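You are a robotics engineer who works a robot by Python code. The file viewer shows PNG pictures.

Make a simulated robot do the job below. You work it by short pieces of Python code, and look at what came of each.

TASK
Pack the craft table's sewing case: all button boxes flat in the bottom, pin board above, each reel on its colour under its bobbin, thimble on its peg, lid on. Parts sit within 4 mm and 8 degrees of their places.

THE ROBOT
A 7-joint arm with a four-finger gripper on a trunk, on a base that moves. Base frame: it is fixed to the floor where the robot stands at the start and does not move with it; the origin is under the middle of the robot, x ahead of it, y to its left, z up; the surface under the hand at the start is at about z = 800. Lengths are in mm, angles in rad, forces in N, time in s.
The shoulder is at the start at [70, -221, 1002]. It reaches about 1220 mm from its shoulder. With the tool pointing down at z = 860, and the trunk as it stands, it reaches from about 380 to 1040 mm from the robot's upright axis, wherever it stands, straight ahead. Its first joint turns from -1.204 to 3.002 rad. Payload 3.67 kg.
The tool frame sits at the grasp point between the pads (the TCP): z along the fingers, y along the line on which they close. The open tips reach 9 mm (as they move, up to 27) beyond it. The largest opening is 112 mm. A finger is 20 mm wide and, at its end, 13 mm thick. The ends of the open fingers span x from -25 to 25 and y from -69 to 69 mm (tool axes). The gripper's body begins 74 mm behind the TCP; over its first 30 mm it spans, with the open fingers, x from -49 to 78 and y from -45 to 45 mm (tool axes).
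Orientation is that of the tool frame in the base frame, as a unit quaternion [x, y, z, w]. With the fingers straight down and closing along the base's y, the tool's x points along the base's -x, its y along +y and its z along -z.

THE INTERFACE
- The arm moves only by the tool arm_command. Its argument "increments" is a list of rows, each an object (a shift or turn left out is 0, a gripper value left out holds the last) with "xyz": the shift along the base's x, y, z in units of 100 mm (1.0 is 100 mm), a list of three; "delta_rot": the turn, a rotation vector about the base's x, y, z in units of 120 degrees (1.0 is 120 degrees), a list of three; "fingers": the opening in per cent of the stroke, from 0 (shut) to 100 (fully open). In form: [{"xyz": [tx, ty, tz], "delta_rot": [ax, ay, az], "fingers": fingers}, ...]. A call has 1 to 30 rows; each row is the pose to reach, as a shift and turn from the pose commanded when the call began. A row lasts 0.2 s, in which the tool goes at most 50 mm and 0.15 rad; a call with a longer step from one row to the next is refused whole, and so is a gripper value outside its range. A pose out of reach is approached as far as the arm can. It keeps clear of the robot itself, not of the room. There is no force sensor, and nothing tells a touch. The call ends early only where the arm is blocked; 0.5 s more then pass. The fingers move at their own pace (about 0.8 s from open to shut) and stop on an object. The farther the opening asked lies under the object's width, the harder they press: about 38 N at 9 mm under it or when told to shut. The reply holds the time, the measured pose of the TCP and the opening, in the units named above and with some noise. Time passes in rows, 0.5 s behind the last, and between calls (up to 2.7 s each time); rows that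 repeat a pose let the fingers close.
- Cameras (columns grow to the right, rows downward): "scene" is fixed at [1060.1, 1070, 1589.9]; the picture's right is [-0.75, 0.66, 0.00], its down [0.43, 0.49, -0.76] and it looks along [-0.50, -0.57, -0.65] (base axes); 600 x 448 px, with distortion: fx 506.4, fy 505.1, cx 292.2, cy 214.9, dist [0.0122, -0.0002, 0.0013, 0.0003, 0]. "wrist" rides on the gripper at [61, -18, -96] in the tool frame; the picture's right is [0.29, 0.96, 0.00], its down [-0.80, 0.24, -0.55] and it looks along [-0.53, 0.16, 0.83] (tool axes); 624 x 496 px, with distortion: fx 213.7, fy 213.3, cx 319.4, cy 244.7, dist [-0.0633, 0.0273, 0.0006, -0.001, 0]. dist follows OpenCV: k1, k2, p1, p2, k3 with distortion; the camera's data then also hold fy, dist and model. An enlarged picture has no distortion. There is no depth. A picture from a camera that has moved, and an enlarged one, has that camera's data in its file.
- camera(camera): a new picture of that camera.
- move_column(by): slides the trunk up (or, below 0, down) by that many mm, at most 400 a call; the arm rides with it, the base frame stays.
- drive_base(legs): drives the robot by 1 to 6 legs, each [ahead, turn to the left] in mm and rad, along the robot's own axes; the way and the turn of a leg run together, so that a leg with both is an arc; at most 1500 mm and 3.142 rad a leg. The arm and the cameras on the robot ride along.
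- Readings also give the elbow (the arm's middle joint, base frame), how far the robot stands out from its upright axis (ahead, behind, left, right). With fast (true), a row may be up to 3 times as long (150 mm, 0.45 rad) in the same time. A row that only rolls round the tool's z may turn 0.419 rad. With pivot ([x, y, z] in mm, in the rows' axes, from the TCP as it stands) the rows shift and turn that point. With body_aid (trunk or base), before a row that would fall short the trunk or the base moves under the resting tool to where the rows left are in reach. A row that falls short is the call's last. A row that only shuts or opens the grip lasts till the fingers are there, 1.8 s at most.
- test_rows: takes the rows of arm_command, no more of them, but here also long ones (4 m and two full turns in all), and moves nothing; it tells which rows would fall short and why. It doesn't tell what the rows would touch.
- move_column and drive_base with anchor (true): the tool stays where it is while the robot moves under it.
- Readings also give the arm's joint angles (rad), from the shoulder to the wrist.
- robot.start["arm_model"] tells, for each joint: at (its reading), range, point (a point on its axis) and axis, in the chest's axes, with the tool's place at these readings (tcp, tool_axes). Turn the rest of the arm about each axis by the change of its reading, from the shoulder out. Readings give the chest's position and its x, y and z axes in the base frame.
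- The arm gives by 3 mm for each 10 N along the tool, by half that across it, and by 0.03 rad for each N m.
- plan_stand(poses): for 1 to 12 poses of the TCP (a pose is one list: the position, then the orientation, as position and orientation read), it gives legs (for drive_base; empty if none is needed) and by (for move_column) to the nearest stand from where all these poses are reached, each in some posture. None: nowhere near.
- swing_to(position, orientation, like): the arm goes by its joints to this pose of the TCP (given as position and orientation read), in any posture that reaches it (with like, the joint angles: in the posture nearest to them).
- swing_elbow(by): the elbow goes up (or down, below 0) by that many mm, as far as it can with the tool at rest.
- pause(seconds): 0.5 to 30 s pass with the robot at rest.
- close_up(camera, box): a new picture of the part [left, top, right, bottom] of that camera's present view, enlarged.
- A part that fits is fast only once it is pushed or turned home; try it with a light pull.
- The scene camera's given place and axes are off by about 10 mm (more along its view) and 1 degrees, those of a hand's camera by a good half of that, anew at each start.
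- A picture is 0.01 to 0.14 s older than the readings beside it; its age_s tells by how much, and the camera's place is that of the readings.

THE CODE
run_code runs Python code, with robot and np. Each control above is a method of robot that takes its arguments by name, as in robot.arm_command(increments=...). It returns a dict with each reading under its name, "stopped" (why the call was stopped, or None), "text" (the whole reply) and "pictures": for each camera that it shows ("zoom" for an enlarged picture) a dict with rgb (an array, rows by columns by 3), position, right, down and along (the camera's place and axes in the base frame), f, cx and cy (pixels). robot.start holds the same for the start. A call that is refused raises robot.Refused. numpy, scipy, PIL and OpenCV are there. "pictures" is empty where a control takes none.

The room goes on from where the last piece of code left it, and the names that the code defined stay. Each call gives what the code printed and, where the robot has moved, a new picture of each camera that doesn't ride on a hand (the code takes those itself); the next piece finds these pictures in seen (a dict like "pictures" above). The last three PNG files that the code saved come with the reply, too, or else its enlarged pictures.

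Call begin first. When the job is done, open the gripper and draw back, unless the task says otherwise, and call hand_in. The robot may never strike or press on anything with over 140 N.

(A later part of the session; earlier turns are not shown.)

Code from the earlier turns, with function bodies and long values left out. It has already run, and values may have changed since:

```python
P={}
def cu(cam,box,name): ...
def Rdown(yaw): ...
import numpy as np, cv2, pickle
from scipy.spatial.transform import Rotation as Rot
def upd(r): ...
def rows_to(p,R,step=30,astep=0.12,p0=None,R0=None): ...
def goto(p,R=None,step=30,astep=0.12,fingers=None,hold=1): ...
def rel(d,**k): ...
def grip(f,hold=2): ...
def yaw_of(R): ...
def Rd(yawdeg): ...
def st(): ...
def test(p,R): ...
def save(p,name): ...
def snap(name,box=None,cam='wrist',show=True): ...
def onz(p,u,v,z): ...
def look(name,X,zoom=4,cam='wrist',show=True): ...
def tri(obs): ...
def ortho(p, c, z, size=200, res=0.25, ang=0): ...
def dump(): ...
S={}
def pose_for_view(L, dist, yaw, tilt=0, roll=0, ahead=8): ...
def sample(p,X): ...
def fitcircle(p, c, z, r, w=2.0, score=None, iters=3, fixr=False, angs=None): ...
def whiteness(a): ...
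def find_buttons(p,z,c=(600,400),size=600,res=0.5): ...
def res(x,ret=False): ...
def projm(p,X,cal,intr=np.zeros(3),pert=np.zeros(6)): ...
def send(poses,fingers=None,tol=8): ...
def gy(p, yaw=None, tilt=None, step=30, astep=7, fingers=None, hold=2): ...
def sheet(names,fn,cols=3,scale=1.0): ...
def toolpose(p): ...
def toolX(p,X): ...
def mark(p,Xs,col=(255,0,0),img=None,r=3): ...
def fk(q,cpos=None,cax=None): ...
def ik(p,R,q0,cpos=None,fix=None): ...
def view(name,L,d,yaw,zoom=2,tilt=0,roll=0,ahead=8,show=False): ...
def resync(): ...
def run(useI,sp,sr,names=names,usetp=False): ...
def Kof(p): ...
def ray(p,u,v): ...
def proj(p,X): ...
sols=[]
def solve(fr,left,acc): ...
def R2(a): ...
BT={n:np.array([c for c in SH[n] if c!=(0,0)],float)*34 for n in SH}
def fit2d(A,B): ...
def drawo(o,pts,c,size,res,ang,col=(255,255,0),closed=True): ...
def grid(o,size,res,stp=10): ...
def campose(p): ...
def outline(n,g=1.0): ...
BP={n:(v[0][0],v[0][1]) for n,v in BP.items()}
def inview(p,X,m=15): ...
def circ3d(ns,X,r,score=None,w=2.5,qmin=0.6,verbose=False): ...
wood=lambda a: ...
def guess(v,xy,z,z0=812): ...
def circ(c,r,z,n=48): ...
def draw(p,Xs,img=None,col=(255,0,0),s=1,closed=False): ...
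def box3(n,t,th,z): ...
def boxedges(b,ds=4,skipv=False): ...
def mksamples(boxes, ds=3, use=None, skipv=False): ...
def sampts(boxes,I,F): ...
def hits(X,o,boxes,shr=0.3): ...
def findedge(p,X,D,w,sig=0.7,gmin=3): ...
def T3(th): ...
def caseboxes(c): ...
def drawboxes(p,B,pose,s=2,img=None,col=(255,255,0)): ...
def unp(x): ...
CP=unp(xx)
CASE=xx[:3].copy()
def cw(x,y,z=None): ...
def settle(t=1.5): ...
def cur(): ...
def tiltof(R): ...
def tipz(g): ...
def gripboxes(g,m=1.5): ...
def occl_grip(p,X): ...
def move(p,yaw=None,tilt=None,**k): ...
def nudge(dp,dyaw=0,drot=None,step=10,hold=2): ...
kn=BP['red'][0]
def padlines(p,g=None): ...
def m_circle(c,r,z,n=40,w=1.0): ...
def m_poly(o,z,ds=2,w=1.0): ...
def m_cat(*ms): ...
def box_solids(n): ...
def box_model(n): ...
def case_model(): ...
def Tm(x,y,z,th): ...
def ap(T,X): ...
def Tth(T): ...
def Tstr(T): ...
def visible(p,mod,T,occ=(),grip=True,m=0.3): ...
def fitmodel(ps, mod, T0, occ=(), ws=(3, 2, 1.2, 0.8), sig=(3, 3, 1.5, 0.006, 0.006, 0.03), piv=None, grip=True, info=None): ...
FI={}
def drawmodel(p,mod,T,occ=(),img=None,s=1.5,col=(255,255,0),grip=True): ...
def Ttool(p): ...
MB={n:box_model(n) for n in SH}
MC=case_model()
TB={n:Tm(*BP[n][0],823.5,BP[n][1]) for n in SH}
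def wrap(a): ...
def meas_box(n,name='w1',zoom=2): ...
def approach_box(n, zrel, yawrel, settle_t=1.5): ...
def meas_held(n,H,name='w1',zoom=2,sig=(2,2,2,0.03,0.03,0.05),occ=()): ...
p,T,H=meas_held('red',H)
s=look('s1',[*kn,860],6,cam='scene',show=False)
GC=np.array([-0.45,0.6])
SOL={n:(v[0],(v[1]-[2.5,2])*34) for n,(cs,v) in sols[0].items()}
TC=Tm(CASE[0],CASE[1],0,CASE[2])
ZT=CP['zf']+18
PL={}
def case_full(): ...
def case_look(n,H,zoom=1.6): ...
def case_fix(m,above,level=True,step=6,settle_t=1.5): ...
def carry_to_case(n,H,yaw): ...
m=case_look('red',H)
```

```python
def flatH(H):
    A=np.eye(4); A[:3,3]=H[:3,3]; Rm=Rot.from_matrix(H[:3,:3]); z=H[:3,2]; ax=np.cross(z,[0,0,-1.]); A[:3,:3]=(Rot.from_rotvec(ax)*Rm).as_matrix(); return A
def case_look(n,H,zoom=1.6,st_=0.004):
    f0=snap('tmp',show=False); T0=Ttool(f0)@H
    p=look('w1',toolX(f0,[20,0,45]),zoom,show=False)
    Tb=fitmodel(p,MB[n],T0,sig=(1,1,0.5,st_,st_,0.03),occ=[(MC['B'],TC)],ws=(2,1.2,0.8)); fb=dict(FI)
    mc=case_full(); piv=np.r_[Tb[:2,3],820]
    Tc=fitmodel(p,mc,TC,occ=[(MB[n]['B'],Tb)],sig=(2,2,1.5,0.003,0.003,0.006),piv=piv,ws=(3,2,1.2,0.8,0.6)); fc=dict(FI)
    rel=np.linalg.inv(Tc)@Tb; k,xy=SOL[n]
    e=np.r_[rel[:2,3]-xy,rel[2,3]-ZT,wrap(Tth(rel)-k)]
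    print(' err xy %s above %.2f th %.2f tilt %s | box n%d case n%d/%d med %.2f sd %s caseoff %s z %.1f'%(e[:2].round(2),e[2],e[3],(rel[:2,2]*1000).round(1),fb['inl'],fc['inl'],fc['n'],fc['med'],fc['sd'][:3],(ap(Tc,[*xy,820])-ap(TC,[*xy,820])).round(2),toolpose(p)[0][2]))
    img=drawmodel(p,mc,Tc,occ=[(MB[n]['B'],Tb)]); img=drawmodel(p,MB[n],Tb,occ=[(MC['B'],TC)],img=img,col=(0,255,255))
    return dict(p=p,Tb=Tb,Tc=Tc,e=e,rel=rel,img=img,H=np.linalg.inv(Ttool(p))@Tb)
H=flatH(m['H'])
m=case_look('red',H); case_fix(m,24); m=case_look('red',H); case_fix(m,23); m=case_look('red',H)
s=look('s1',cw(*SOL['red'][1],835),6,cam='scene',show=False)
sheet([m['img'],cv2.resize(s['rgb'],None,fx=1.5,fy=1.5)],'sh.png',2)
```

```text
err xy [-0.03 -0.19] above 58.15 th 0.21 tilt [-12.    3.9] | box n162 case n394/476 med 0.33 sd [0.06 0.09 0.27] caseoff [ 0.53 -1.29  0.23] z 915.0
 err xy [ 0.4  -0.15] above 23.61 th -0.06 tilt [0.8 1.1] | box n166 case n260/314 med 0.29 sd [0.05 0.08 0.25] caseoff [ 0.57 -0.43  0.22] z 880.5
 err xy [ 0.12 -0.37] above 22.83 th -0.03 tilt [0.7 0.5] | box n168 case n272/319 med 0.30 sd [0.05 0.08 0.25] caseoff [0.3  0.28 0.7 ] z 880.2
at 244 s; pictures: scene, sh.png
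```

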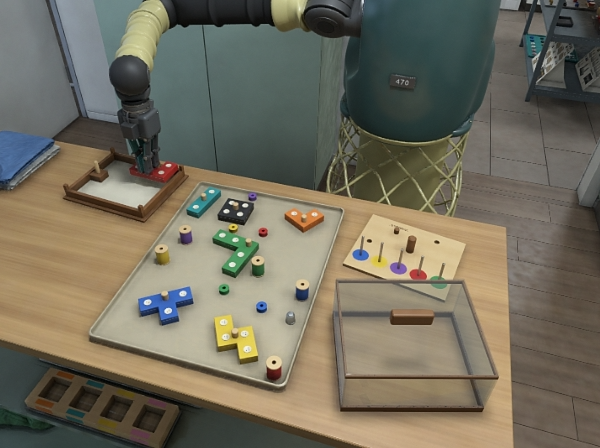

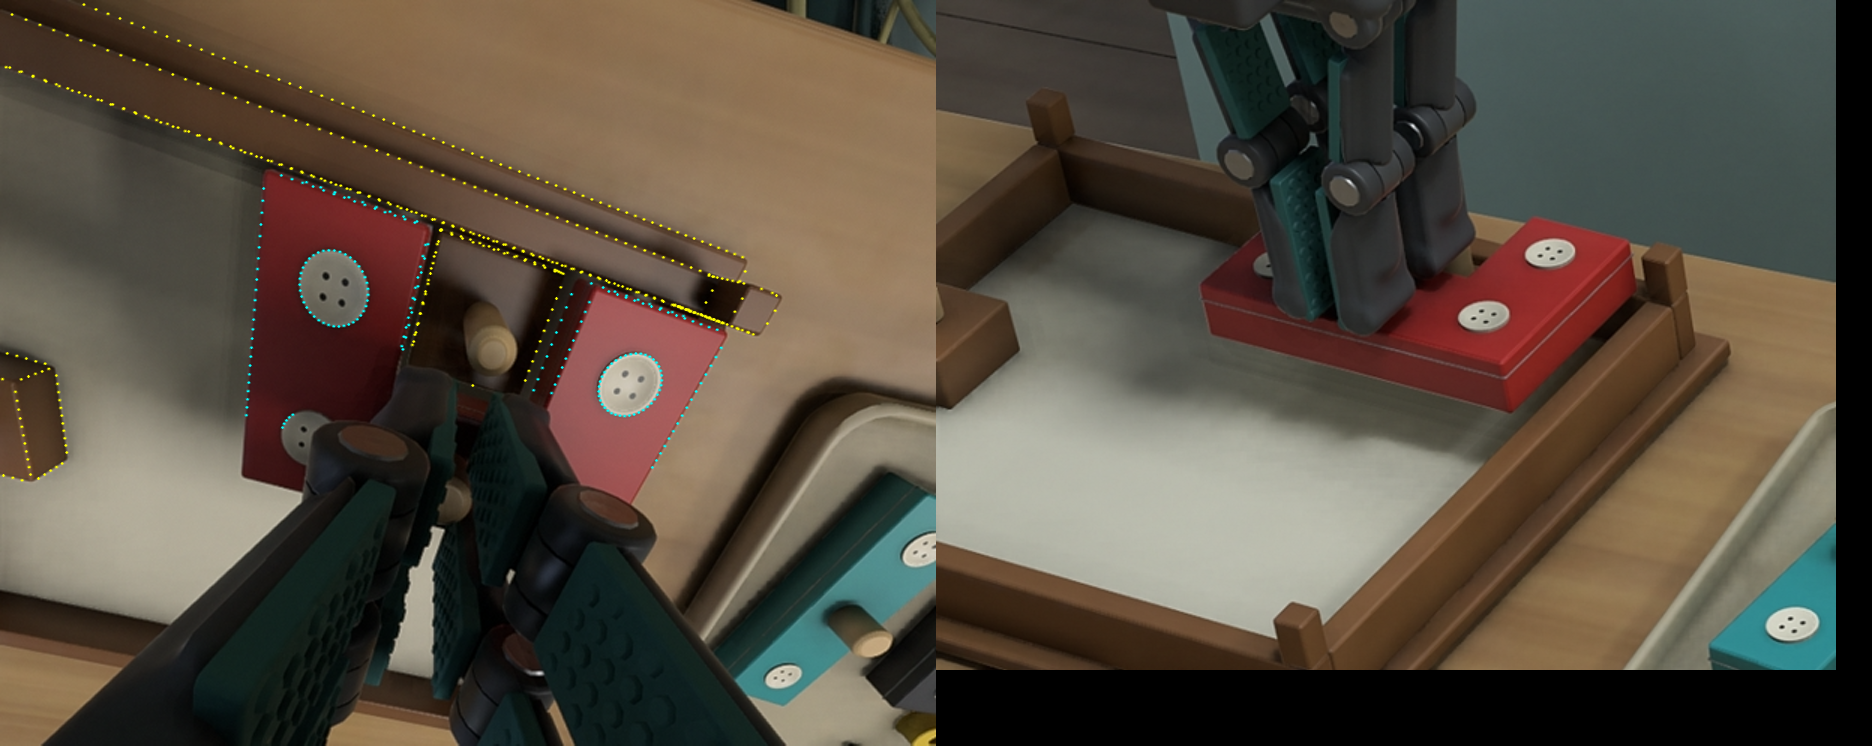

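```python
def lower_release(n,H,m):
    for ab in(12,3,0.0):
        case_fix(m,ab,level=(ab>5),step=4); m=case_look(n,H)
        assert np.abs(m['e'][:2]).max()<1.3 and abs(m['e'][2]-ab)<1.6, 'off'
    grip(16,4); settle(0.5)
    nudge([0,0,20],step=5); nudge([0,0,50],step=15); grip(27,2); settle(1.5)
    return m
def check_placed(n,zoom=1.6):
    k,xy=SOL[n]; PL.pop(n,None); T0=TC@Tm(*xy,ZT,k); f0=snap('tmp',show=False)
    p=look('w1',toolX(f0,[20,0,90]),zoom,show=False); mc=case_full()
    Tc=fitmodel(p,mc,TC,occ=[(MB[n]['B'],T0)],sig=(2,2,1.5,0.003,0.003,0.006),piv=T0[:3,3],ws=(3,2,1.2,0.8,0.6))
    Tb=fitmodel(p,MB[n],Tc@Tm(*xy,ZT,k),occ=[(mc['B'],Tc)],sig=(2,2,1.5,0.01,0.01,0.03),ws=(2,1.2,0.8))
    rel=np.linalg.inv(Tc)@Tb; print('placed',n,'err',(rel[:2,3]-xy).round(2),'z %.2f th %.2f'%(rel[2,3]-ZT,wrap(Tth(rel)-k)),'tilt',(rel[:2,2]*1000).round(1),FI['inl'])
    PL[n]=Tm(*rel[:2,3],ZT,Tth(rel))
    return drawmodel(p,MB[n],Tb,occ=[(mc['B'],Tc)],img=drawmodel(p,mc,Tc,occ=[(MB[n]['B'],Tb)]),col=(0,255,255))
m=lower_release('red',H,m); img=check_placed('red')
s=look('s1',cw(0,0,825),4.5,cam='scene',show=False)
sheet([img,cv2.resize(s['rgb'],None,fx=1.5,fy=1.5)],'sh.png',2)
```

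```text
err xy [-0.52  0.  ] above 11.41 th 0.00 tilt [0.4 0.7] | box n158 case n227/278 med 0.30 sd [0.06 0.1  0.16] caseoff [ 1.52 -0.99 -0.44] z 867.6
 err xy [0.07 0.2 ] above 3.27 th -0.02 tilt [-0.8  0.7] | box n165 case n264/331 med 0.31 sd [0.06 0.09 0.15] caseoff [ 1.21  0.56 -0.87] z 859.0
 err xy [-1.01 -0.04] above -1.26 th -0.01 tilt [2.5 4.1] | box n148 case n275/337 med 0.29 sd [0.06 0.09 0.23] caseoff [ 0.84 -0.74  1.85] z 857.3
placed red err [0.86 0.23] z 0.07 th -0.12 tilt [-5.3 -2.8] 236
at 259 s; pictures: scene, sh.png
```

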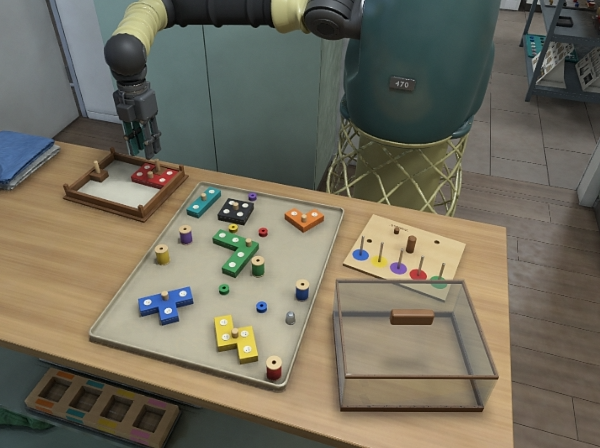

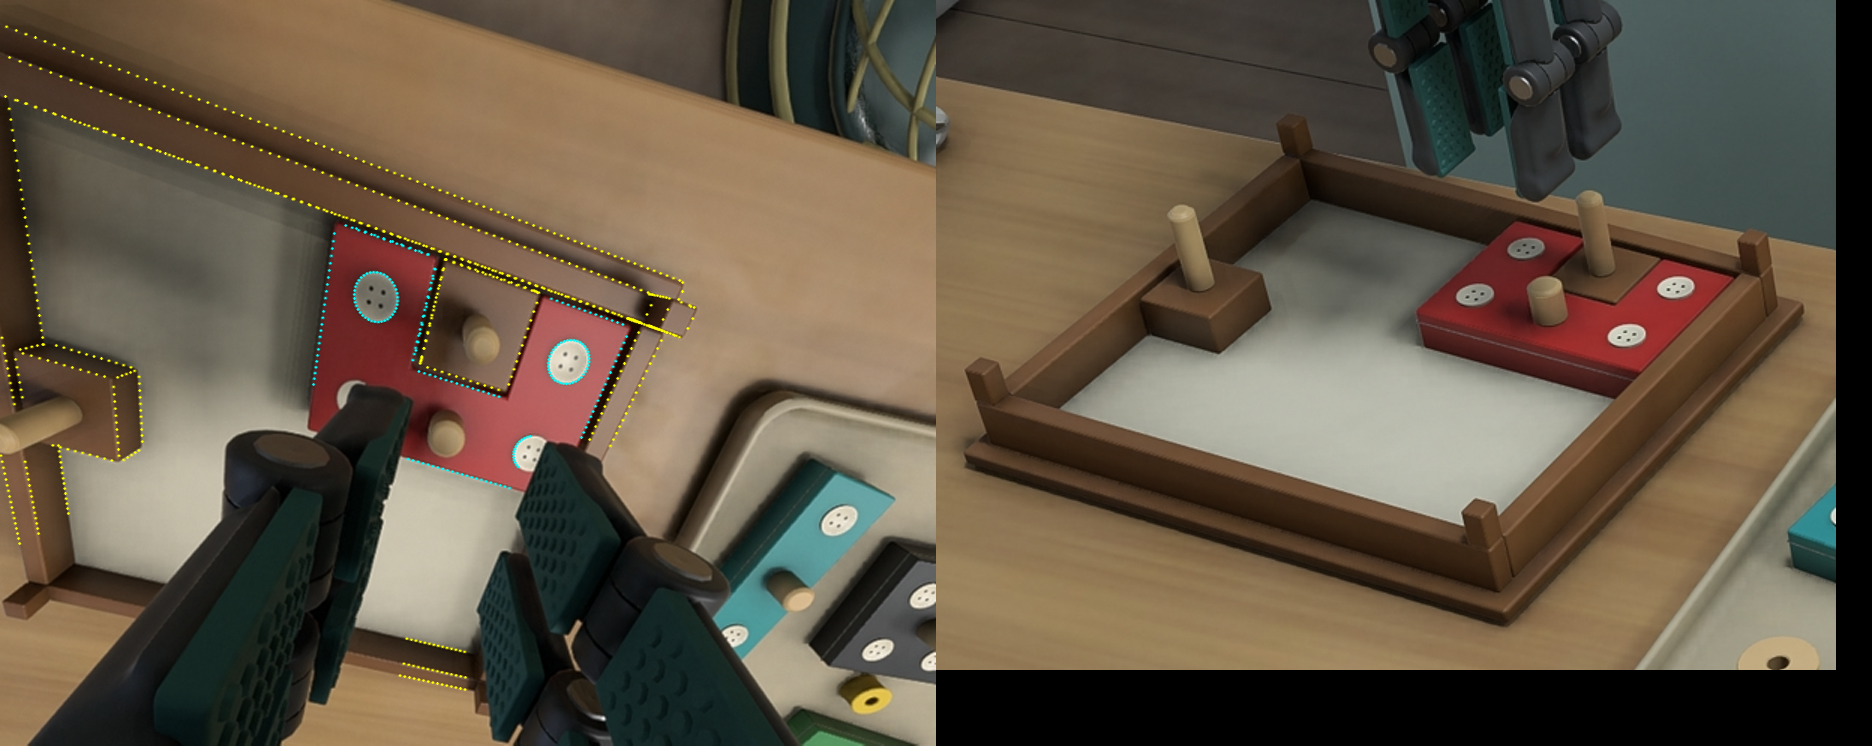

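```python
PLs=dict(PL); PL.clear()
save(cv2.resize(m['img'],None,fx=1.4,fy=1.4),'sh.png')
def visible(p,mod,T,occ=(),grip=True,m=0.3):
    X=mod['m'][0]; o=campose(p)[0]; Ti=np.linalg.inv(T); Xw=ap(T,X)
    v=~hits(X,ap(Ti,o),mod['B'],m) if len(mod['B']) else np.ones(len(X),bool)
    for oc in occ:
        B,To=oc[:2]; Ti=np.linalg.inv(To); v&=~hits(ap(Ti,Xw),ap(Ti,o),B,-(oc[2] if len(oc)>2 else 1.0))
    if grip and p['cam']=='wrist': v&=~occl_grip(p,Xw)
    v&=((Xw-o)@campose(p)[1][:,2])>10
    return v
def gripboxes(g,m=1.0):
    t=tipz(g); B=[]
    for s in(-1,1):
        y=sorted([s*(g/2-m),s*(g/2+13+m)]); B.append([-25-m,y[0],t-40,25+m,y[1],t+m])
        y=sorted([s*(g/2+1),s*(g/2+19+m)]); B.append([-27-m,y[0],t-56,27+m,y[1],t-38])
        for k in range(4):
            y0=g/2+(14-g/2)*(k+.5)/4; y=sorted([s*(y0-2-m-abs(14-g/2)/8),s*(y0+15+m+abs(14-g/2)/8)]); z0=t-52+(-76-(t-52))*k/4; z1=t-52+(-76-(t-52))*(k+1)/4
            B.append([-25-m,y[0],z1,25+m,y[1],z0])
    B.append([-30,-45,-130,30,45,-72]); return B
p=m['p']; Tb=m['Tb']
for mg in(1,2,3,4):
  for ws in[(3,2,1.2,0.8,0.6),(2,1.2,0.8,0.6)]:
    Tc=fitmodel(p,MC,TC,occ=[(MB['red']['B'],Tb,mg)],sig=(2,2,0.7,0.003,0.003,0.006),piv=np.r_[Tb[:2,3],820],ws=ws)
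    rel=np.linalg.inv(Tc)@Tb; print(mg,(rel[:3,3]-[*SOL['red'][1],ZT]).round(2),FI)
PL.update(PLs)
f=P['gw12']; f['gap']=13.7; uu,vv=np.meshgrid(np.arange(0,624,6.),np.arange(0,496,6.)); X=np.array([ray(f,u,v)[0]+ray(f,u,v)[1]*300 for u,v in zip(uu.ravel(),vv.ravel())]); oc=occl_grip(f,X); a=f['rgb'].copy(); a[vv.ravel()[oc].astype(int),uu.ravel()[oc].astype(int)]=(255,255,0); save(a,'sh2.png')
```

```text
1 [ 0.07 -0.05  0.44] {'n': 354, 'inl': 259, 'med': 0.4, 'sd': array([0.05, 0.08, 0.15, 1.94, 1.28, 0.48])}
1 [ 0.07 -0.05  0.45] {'n': 353, 'inl': 254, 'med': 0.4, 'sd': array([0.05, 0.09, 0.15, 1.98, 1.3 , 0.48])}
2 [0.06 0.04 0.53] {'n': 250, 'inl': 186, 'med': 0.26, 'sd': array([0.07, 0.11, 0.16, 2.09, 1.46, 0.54])}
2 [-0.07  0.04  0.47] {'n': 235, 'inl': 172, 'med': 0.26, 'sd': array([0.1 , 0.16, 0.18, 2.56, 1.62, 0.54])}
3 [-0.07  0.04  0.47] {'n': 233, 'inl': 173, 'med': 0.24, 'sd': array([0.1 , 0.16, 0.18, 2.56, 1.61, 0.54])}
3 [-0.07  0.04  0.47] {'n': 233, 'inl': 174, 'med': 0.24, 'sd': array([0.1 , 0.16, 0.18, 2.56, 1.61, 0.54])}
4 [-0.07  0.04  0.47] {'n': 232, 'inl': 174, 'med': 0.23, 'sd': array([0.1 , 0.16, 0.18, 2.56, 1.61, 0.54])}
4 [-0.07  0.04  0.47] {'n': 232, 'inl': 172, 'med': 0.24, 'sd': array([0.1 , 0.16, 0.18, 2.56, 1.61, 0.54])}
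at 259 s; pictures: sh.png, sh2.png
```

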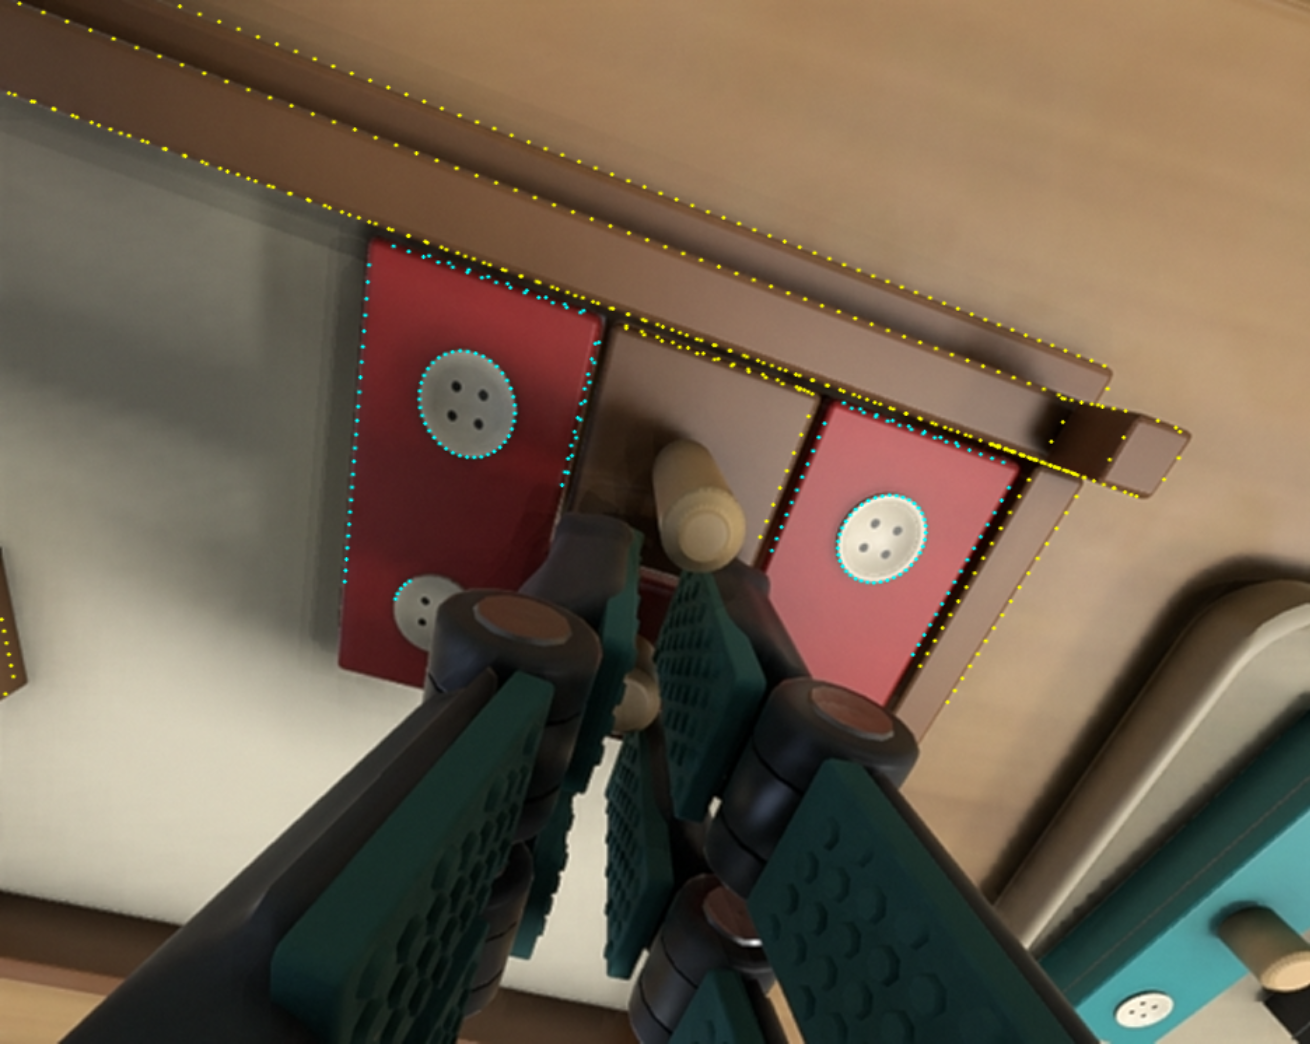

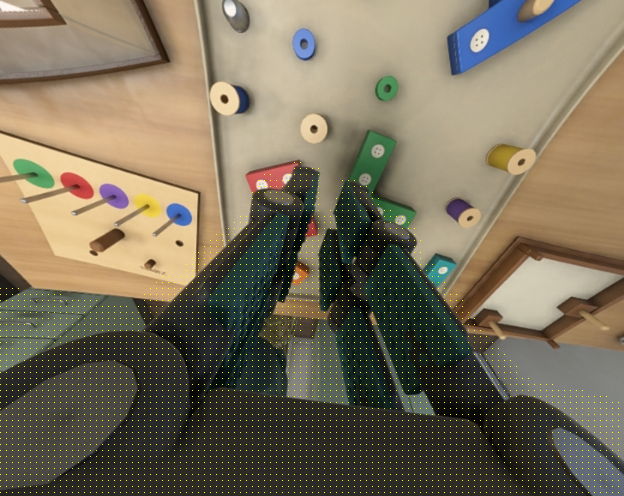

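```python
def case_look(n,H,zoom=1.6,st_=0.004):
    f0=snap('wf',show=False); T0=Ttool(f0)@H
    p=look('w1',toolX(f0,[20,0,45]),zoom,show=False)
    mc=case_full()
    Tb=fitmodel(p,MB[n],T0,sig=(1,1,0.3,st_,st_,0.03),occ=[(mc['B'],TC)],ws=(2,1.2,0.8)); fb=dict(FI)
    piv=np.r_[Tb[:2,3],820]
    Tc=fitmodel([p,f0],mc,TC,occ=[(MB[n]['B'],Tb,2.0)],sig=(2,2,1.0,0.003,0.003,0.006),piv=piv,ws=(3,2,1.2,0.8,0.6)); fc=dict(FI)
    rel=np.linalg.inv(Tc)@Tb; k,xy=SOL[n]
    e=np.r_[rel[:2,3]-xy-BIAS.get(n,0),rel[2,3]-ZT,wrap(Tth(rel)-k)]
    print(' err xy %s above %.2f th %.2f tilt %s | box n%d case n%d/%d med %.2f caseoff %s z %.1f'%(e[:2].round(2),e[2],e[3],(rel[:2,2]*1000).round(1),fb['inl'],fc['inl'],fc['n'],fc['med'],(ap(Tc,[*xy,820])-ap(TC,[*xy,820])).round(2),toolpose(p)[0][2]))
    img=drawmodel(p,mc,Tc,occ=[(MB[n]['B'],Tb,2.0)]); img=drawmodel(p,MB[n],Tb,occ=[(mc['B'],TC)],img=img,col=(0,255,255))
    return dict(p=p,Tb=Tb,Tc=Tc,e=e,rel=rel,img=img,H=np.linalg.inv(Ttool(p))@Tb)
BIAS={}
def check_placed(n,zoom=1.6):
    k,xy=SOL[n]; PL.pop(n,None); T0=TC@Tm(*xy,ZT,k); f0=snap('wf',show=False)
    p=look('w1',toolX(f0,[20,0,90]),zoom,show=False); mc=case_full()
    Tc=fitmodel([p,f0],mc,TC,occ=[(MB[n]['B'],T0,2.0)],sig=(2,2,1.0,0.003,0.003,0.006),piv=T0[:3,3],ws=(3,2,1.2,0.8,0.6))
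    Tb=fitmodel(p,MB[n],Tc@Tm(*xy,ZT,k),occ=[(mc['B'],Tc)],sig=(2,2,1.5,0.01,0.01,0.03),ws=(2,1.2,0.8))
    rel=np.linalg.inv(Tc)@Tb; print('placed',n,'err',(rel[:2,3]-xy).round(2),'z %.2f th %.2f'%(rel[2,3]-ZT,wrap(Tth(rel)-k)),'tilt',(rel[:2,2]*1000).round(1),FI['inl'])
    PL[n]=Tm(*rel[:2,3],ZT,Tth(rel))
    return drawmodel(p,MB[n],Tb,occ=[(mc['B'],Tc)],img=drawmodel(p,mc,Tc,occ=[(MB[n]['B'],Tb,2.0)]),col=(0,255,255))
img=check_placed('red')
def pick_box(n,yaw):
    kn=TB[n][:2,3]; yr=yaw-Tth(TB[n]); yr=round(yr/90)*90; 
    gy([*S['cp'][:2],960],fingers=27,step=20); gy([*kn,960],yaw); gy([*kn,890],yaw,step=15); settle(2)
    approach_box(n,48,yr); approach_box(n,30.3,yr)
    p,T=meas_box(n); H=np.linalg.inv(Ttool(p))@T; print(' in tool',Tstr(H),FI['inl'])
    assert np.abs(H[:2,3]-GC).max()<1.5 and 28.5<H[2,3]<32
    for f in(14,6,0): grip(f,3)
    print('gap',S['gap']); assert 5.5<S['gap']<10
    settle(0.5); p,T=meas_box(n); H=np.linalg.inv(Ttool(p))@T; print(' gripped',Tstr(H))
    nudge([0,0,30],step=6); settle(1.0)
    p,T,H2=meas_held(n,H); print(' lifted',Tstr(H2),FI['inl'],S['gap'])
    return H2,drawmodel(p,MB[n],T)
H,img=pick_box('green',112.9); save(img,'sh.png')
```

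```text
placed red err [0.62 0.23] z 0.17 th -0.12 tilt [-6.5 -2.9] 257
 in tool xyz [-1.4   0.26 65.46] th -0.48 tilt(mrad) [-0.5 -3.4] 231 -> dp [  0.15   0.9  -17.46] dr [1.7 3.1 8.3]
 in tool xyz [ 0.36  1.21 48.58] th 0.06 tilt(mrad) [ 0.4 -1.4] 217 -> dp [ -0.05  -1.1  -18.28] dr [ 2.3  3.9 -1.1]
 in tool xyz [-0.95  0.9  30.48] th 0.06 tilt(mrad) [-12.2   1.5] 189
gap 7.1
 gripped xyz [-0.39  0.67 30.06] th -0.14 tilt(mrad) [-12.    2.8]
 lifted xyz [-0.38  0.68 30.14] th -0.15 tilt(mrad) [-14.9   4.1] 251 7.1
at 278 s; pictures: scene, sh.png
```

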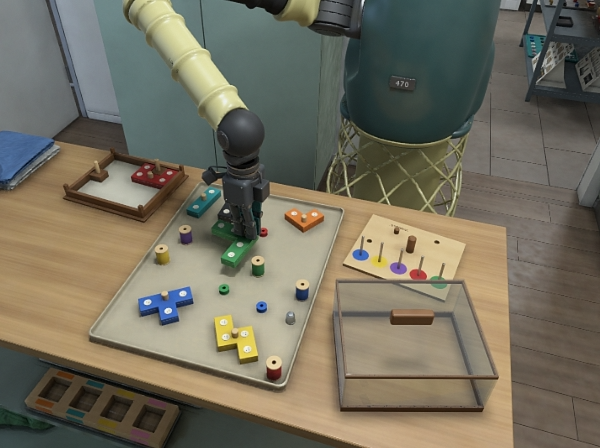

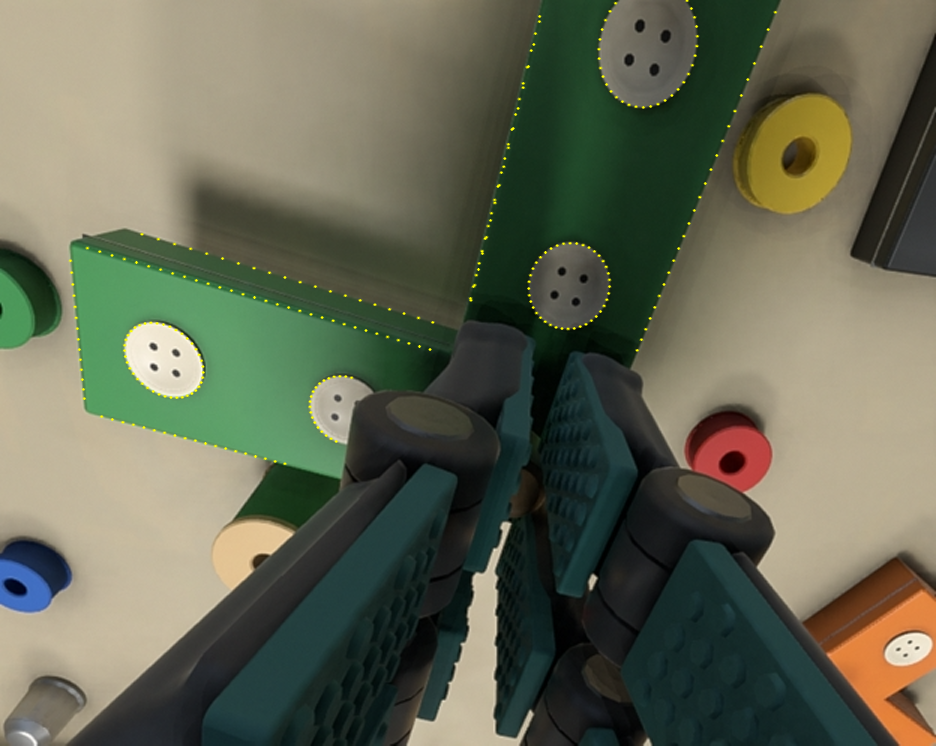

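```python
def hover_box(n,H,yaw):
    carry_to_case(n,H,yaw)
    m=case_look(n,H); case_fix(m,38); m=case_look(n,H); case_fix(m,23); m=case_look(n,H)
    if np.abs(m['e'][:2]).max()>0.4 or abs(m['e'][3])>0.25: case_fix(m,23); m=case_look(n,H)
    s=look('s1',cw(0,0,835),4.5,cam='scene',show=False)
    sheet([m['img'],cv2.resize(s['rgb'],None,fx=1.5,fy=1.5)],'sh.png',2); return m
BIAS['green']=np.array([0.3,0])
H=flatH(H)
m=hover_box('green',H,117.76)
```

```text
err xy [-0.22  0.36] above 57.58 th 0.05 tilt [-3.3 -7.5] | box n270 case n578/630 med 0.21 caseoff [ 0.34  1.2  -0.13] z 914.4
 err xy [ 0.39 -0.38] above 37.60 th 0.06 tilt [ 3.3 -0.5] | box n280 case n479/507 med 0.18 caseoff [-0.69  0.86 -0.66] z 893.9
 err xy [ 0.19 -0.63] above 23.77 th 0.01 tilt [-4.8  0.5] | box n275 case n539/577 med 0.18 caseoff [-0.61  1.26 -0.76] z 879.9
 err xy [-0.43  0.09] above 22.91 th 0.00 tilt [-4.9  0.5] | box n270 case n521/574 med 0.21 caseoff [-0.08  1.94 -0.65] z 879.2
at 295 s; pictures: scene, sh.png
```

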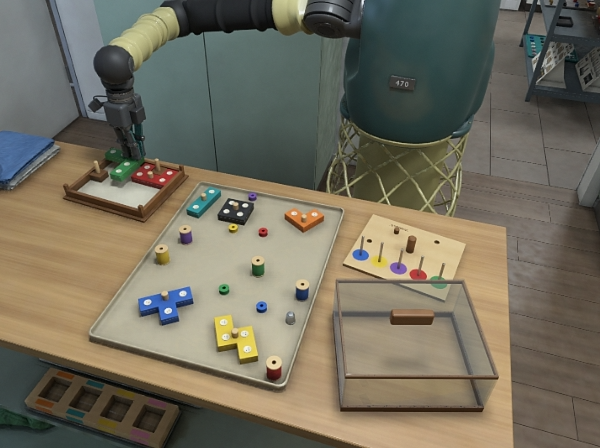

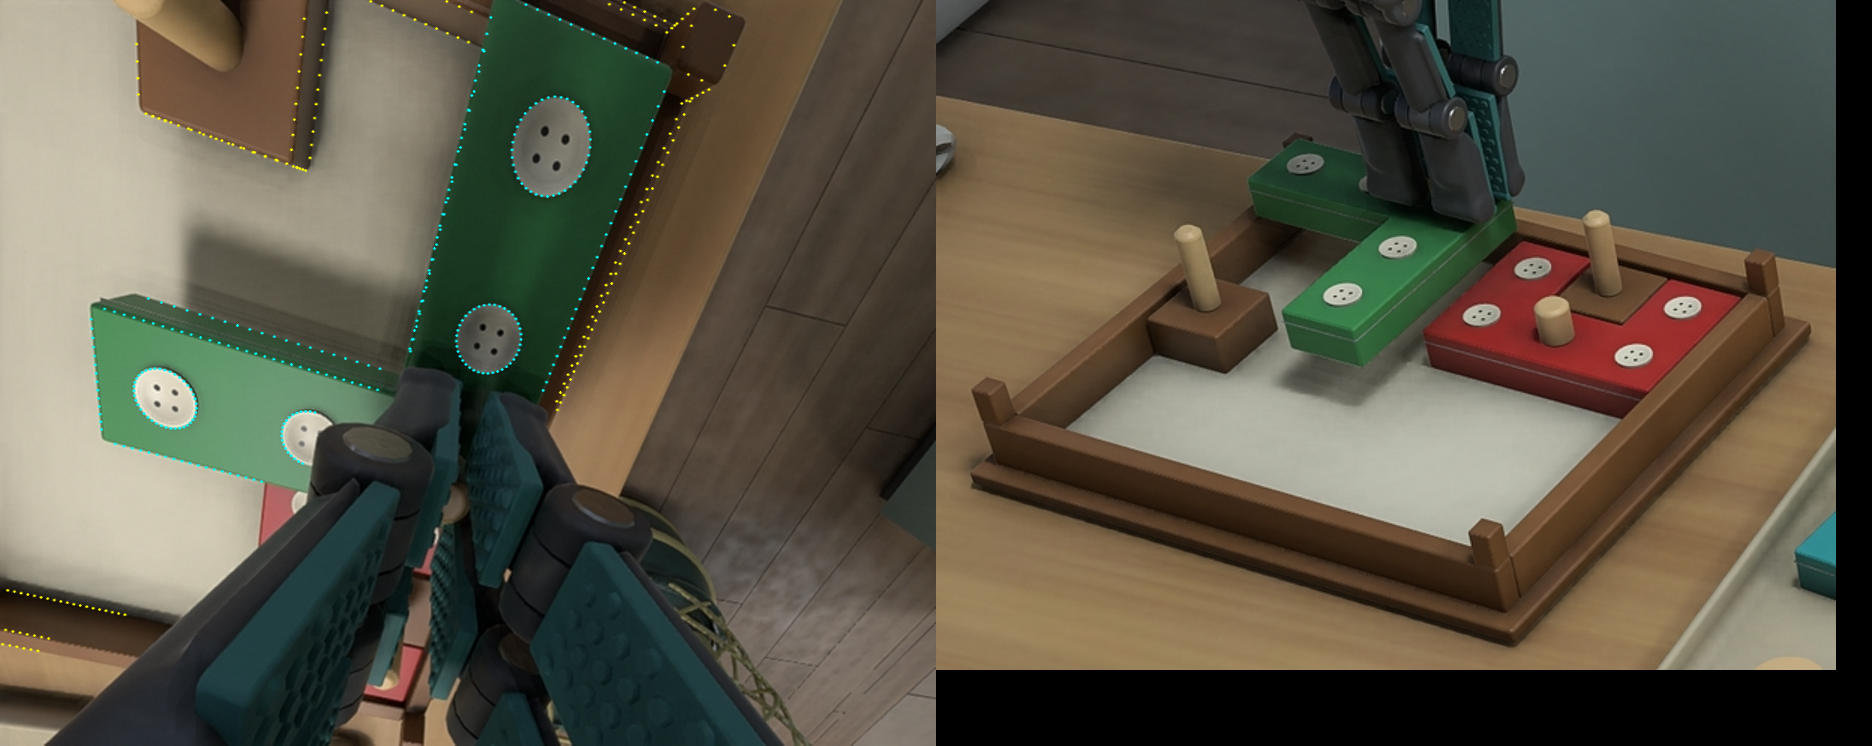

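```python
def case_fix(m,above,level=True,step=6,settle_t=1.5,gain=None):
    e=m['e']; M=m['Tc'][:3,:3]; gain=(0.6 if np.linalg.norm(e[:2])<1 else 0.85) if gain is None else gain
    dp=M@np.array([-e[0]*gain,-e[1]*gain,above-e[2]])
    t,R=toolpose(m['p']); dr=np.zeros(3)
    if level:
        z=m['Tb'][:3,2]; dr=np.cross(z,M[:,2]); dr*=0.5 if np.linalg.norm(dr)>0.006 else 0
    dr[2]=-np.radians(e[3])*0.8
    lever=m['Tb'][:3,3]+[0,0,-10]-t; dp=dp-np.cross(dr,lever)
    nudge(dp,drot=dr,step=step); settle(settle_t)
def finish_box(n,H,m):
    m=lower_release(n,H,m); img=check_placed(n)
    s=look('s1',cw(0,0,825),4.5,cam='scene',show=False)
    sheet([img,cv2.resize(s['rgb'],None,fx=1.5,fy=1.5)],'sh.png',2,0.8)
finish_box('green',H,m)
```

```text
err xy [0.16 0.15] above 11.78 th -0.03 tilt [-5.6  0.8] | box n279 case n448/523 med 0.29 caseoff [-0.61  2.   -1.34] z 867.3
 err xy [0.24 0.2 ] above 2.95 th -0.08 tilt [-5.9  0. ] | box n277 case n441/462 med 0.26 caseoff [ 0.43 -0.1  -0.62] z 859.3
 err xy [-0.02  0.01] above -0.01 th -0.08 tilt [-2.1 -1.3] | box n205 case n423/443 med 0.21 caseoff [-0.67 -0.62 -0.66] z 856.3
placed green err [-0.16 -0.07] z -0.29 th -0.11 tilt [-1.2 -3.6] 289
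at 310 s; pictures: scene, sh.png
```

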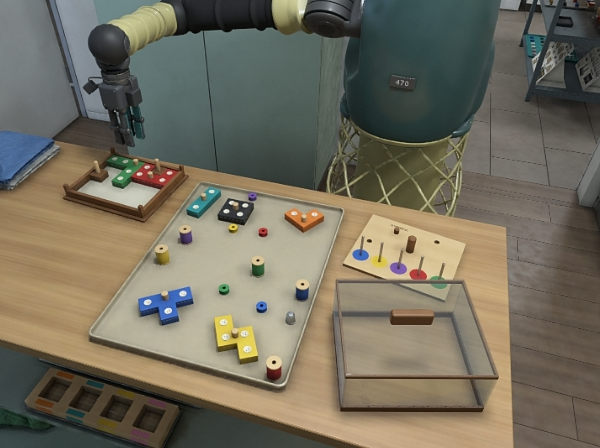

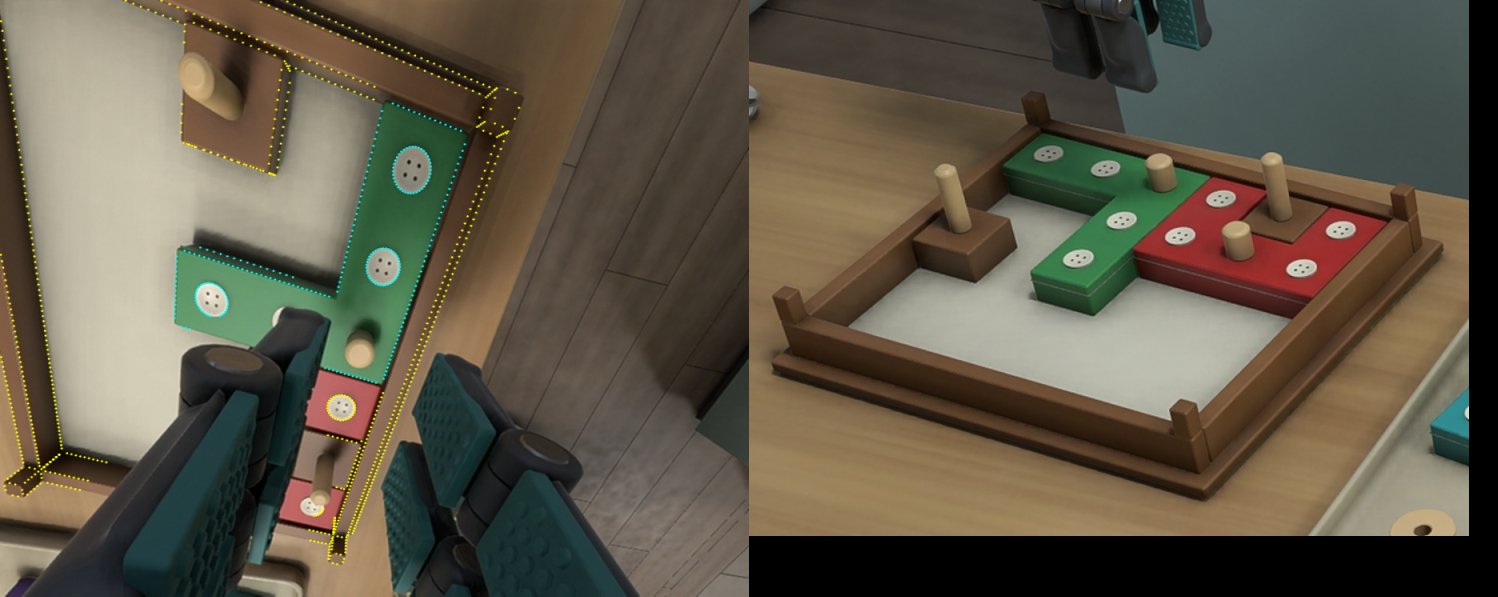

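```python
H,img=pick_box('orange',1.0); H=flatH(H); m=hover_box('orange',H,117.76)
```

```text
in tool xyz [-0.37  0.74 64.77] th -0.04 tilt(mrad) [ 0.3 -4.1] 125 -> dp [ -0.16  -0.23 -16.78] dr [ 5.7 -1.1  0.7]
 in tool xyz [-0.32  0.21 48.19] th -0.19 tilt(mrad) [-5.9  6.9] 110 -> dp [  0.12  -0.19 -17.89] dr [-4.2  5.   3.4]
 in tool xyz [-1.04  0.77 30.66] th -0.42 tilt(mrad) [ 0.8 -0.8] 67
gap 6.4
 gripped xyz [-0.26  0.68 30.72] th 0.63 tilt(mrad) [ 0.4 -2.2]
 lifted xyz [-0.53  0.69 31.55] th 0.87 tilt(mrad) [-2.6 11.3] 132 6.4
 err xy [-0.54 -0.43] above 55.72 th -0.15 tilt [-5.5 -8.7] | box n116 case n1244/1474 med 0.25 caseoff [ 0.02 -0.14  0.49] z 914.4
 err xy [ 0.22 -0.58] above 38.70 th -0.19 tilt [-5.4 -7.3] | box n116 case n1041/1315 med 0.29 caseoff [-0.39  0.39 -0.57] z 896.3
 err xy [-0.17 -0.09] above 23.04 th -0.22 tilt [ 3.3 -3.3] | box n112 case n980/1234 med 0.34 caseoff [-0.09  0.93 -0.72] z 880.4
at 347 s; pictures: scene, sh.png
```

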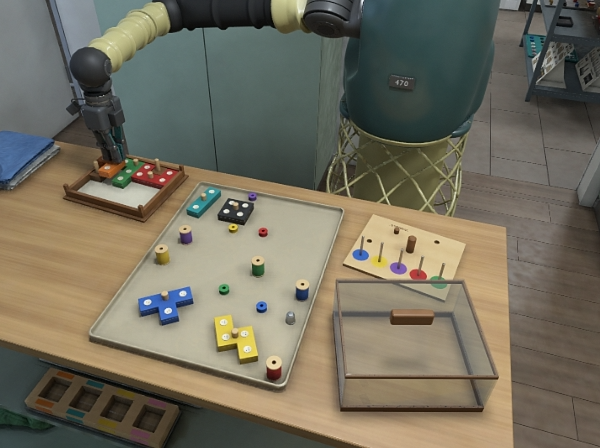

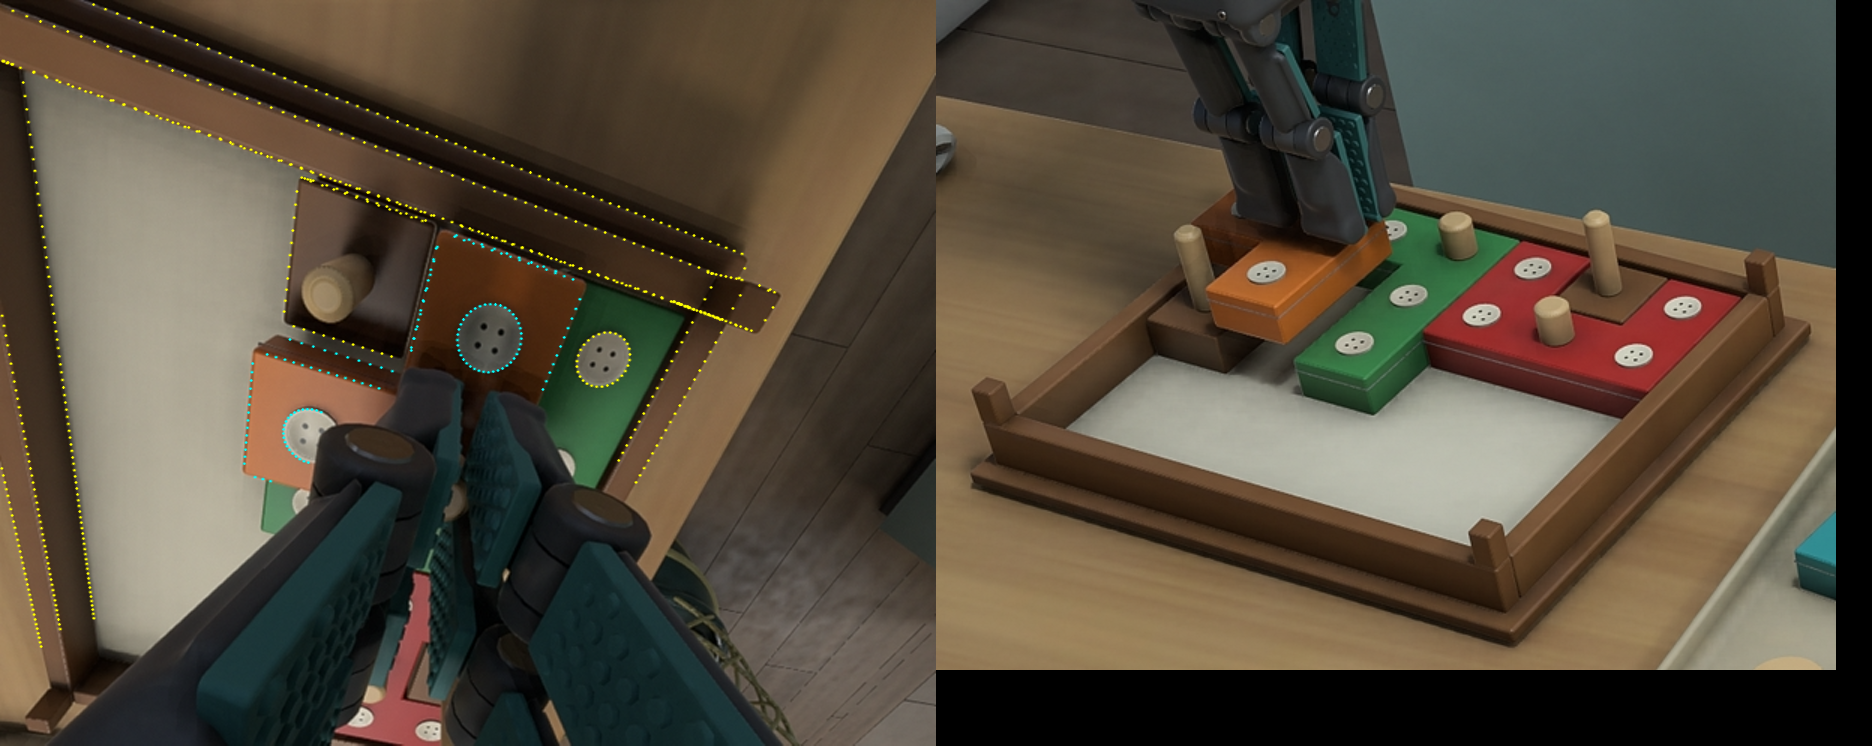

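```python
finish_box('orange',H,m)
```

```text
err xy [0.07 0.03] above 11.86 th 0.27 tilt [0.9 6.3] | box n133 case n822/1044 med 0.31 caseoff [-0.9   1.26  0.29] z 870.3
 err xy [-0.14 -0.35] above 3.21 th 0.25 tilt [1.7 7.1] | box n126 case n799/1015 med 0.35 caseoff [-0.55  0.96  0.08] z 861.4
 err xy [0.66 0.25] above -0.10 th -0.42 tilt [4.8 5.2] | box n127 case n705/946 med 0.38 caseoff [-0.49 -0.27  0.8 ] z 859.0
placed orange err [0.43 0.17] z -0.05 th -0.36 tilt [ 4.4 -3.1] 159
at 363 s; pictures: scene, sh.png
```

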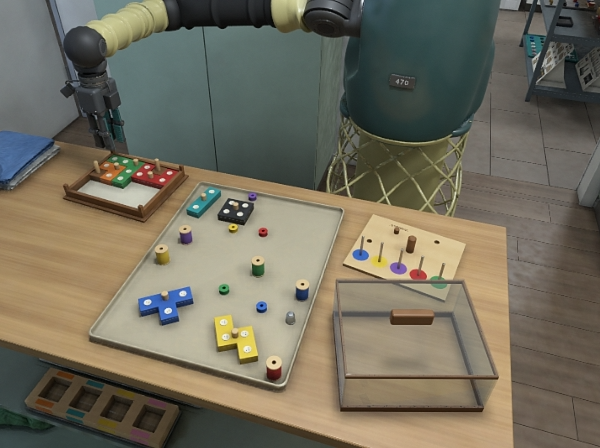

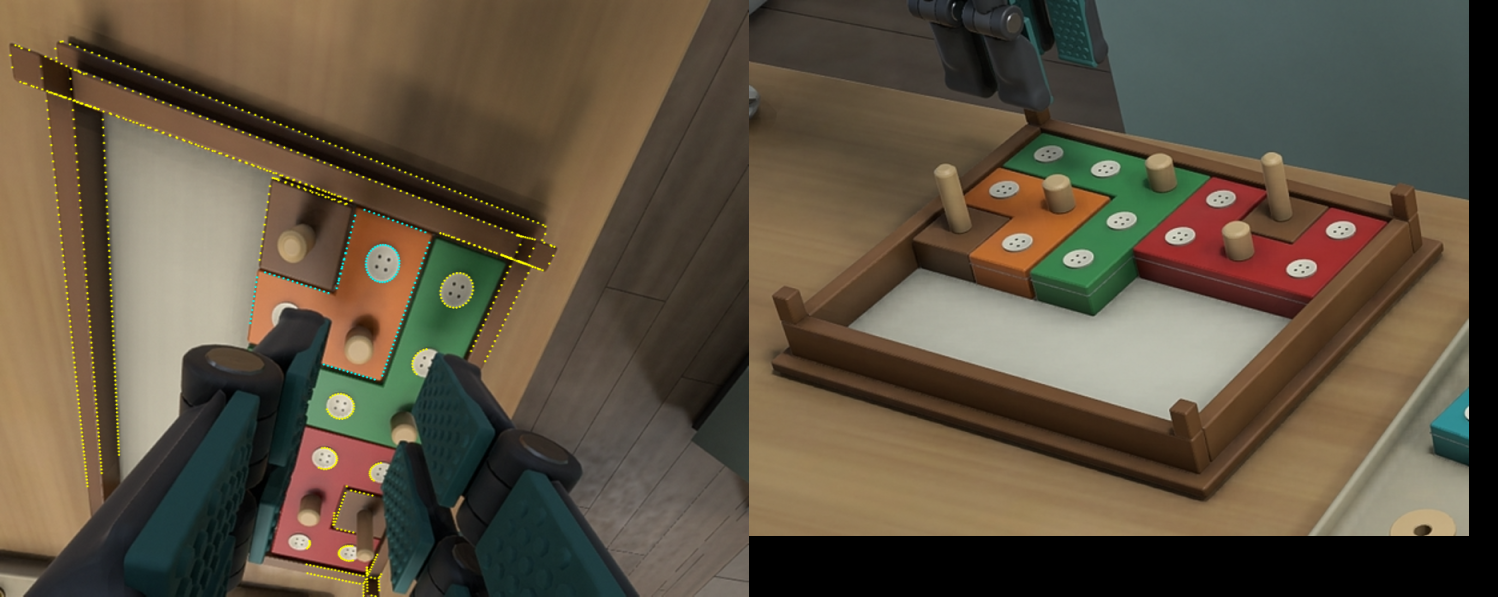

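```python
TB['black']=Tm(*BP['black'][0],823.5,-57.19)
H,img=pick_box('black',32.8); save(img,'sh2.png'); H=flatH(H); m=hover_box('black',H,27.76)
```

```text
in tool xyz [-0.06  0.18 65.92] th -89.73 tilt(mrad) [ 2.7 -0.4] 162 -> dp [ -0.25  -0.73 -17.92] dr [ 2.6 -2.2 -4.8]
 in tool xyz [-1.02  0.61 46.71] th -90.26 tilt(mrad) [0.5 1.6] 127 -> dp [  0.38   0.29 -16.42] dr [ 0.6 -2.2  4.6]
 in tool xyz [ 0.19  0.25 30.17] th -89.78 tilt(mrad) [-6.8  4.4] 96
gap 7.3
 gripped xyz [-0.37  0.52 30.71] th -89.13 tilt(mrad) [-8.8 -1.9]
 lifted xyz [-0.5   0.54 28.77] th -88.92 tilt(mrad) [96.4 -0.2] 51 7.3
 err xy [-0.41 -0.91] above 59.33 th -1.27 tilt [-2.   4.3] | box n57 case n1069/1164 med 0.20 caseoff [ 0.24  1.18 -0.17] z 915.0
 err xy [ 0.85 -0.09] above 36.89 th 0.35 tilt [-0.5  5.5] | box n64 case n905/1043 med 0.24 caseoff [-0.54  0.95 -0.54] z 892.3
 err xy [0.64 0.17] above 23.58 th 0.42 tilt [-0.8  5. ] | box n65 case n821/922 med 0.25 caseoff [ 0.18  1.99 -1.04] z 878.5
 err xy [ 0.08 -0.08] above 22.73 th -0.04 tilt [-7.7  1.7] | box n60 case n819/915 med 0.27 caseoff [-1.26  0.67 -0.14] z 878.6
at 405 s; pictures: scene, sh2.png, sh.png
```

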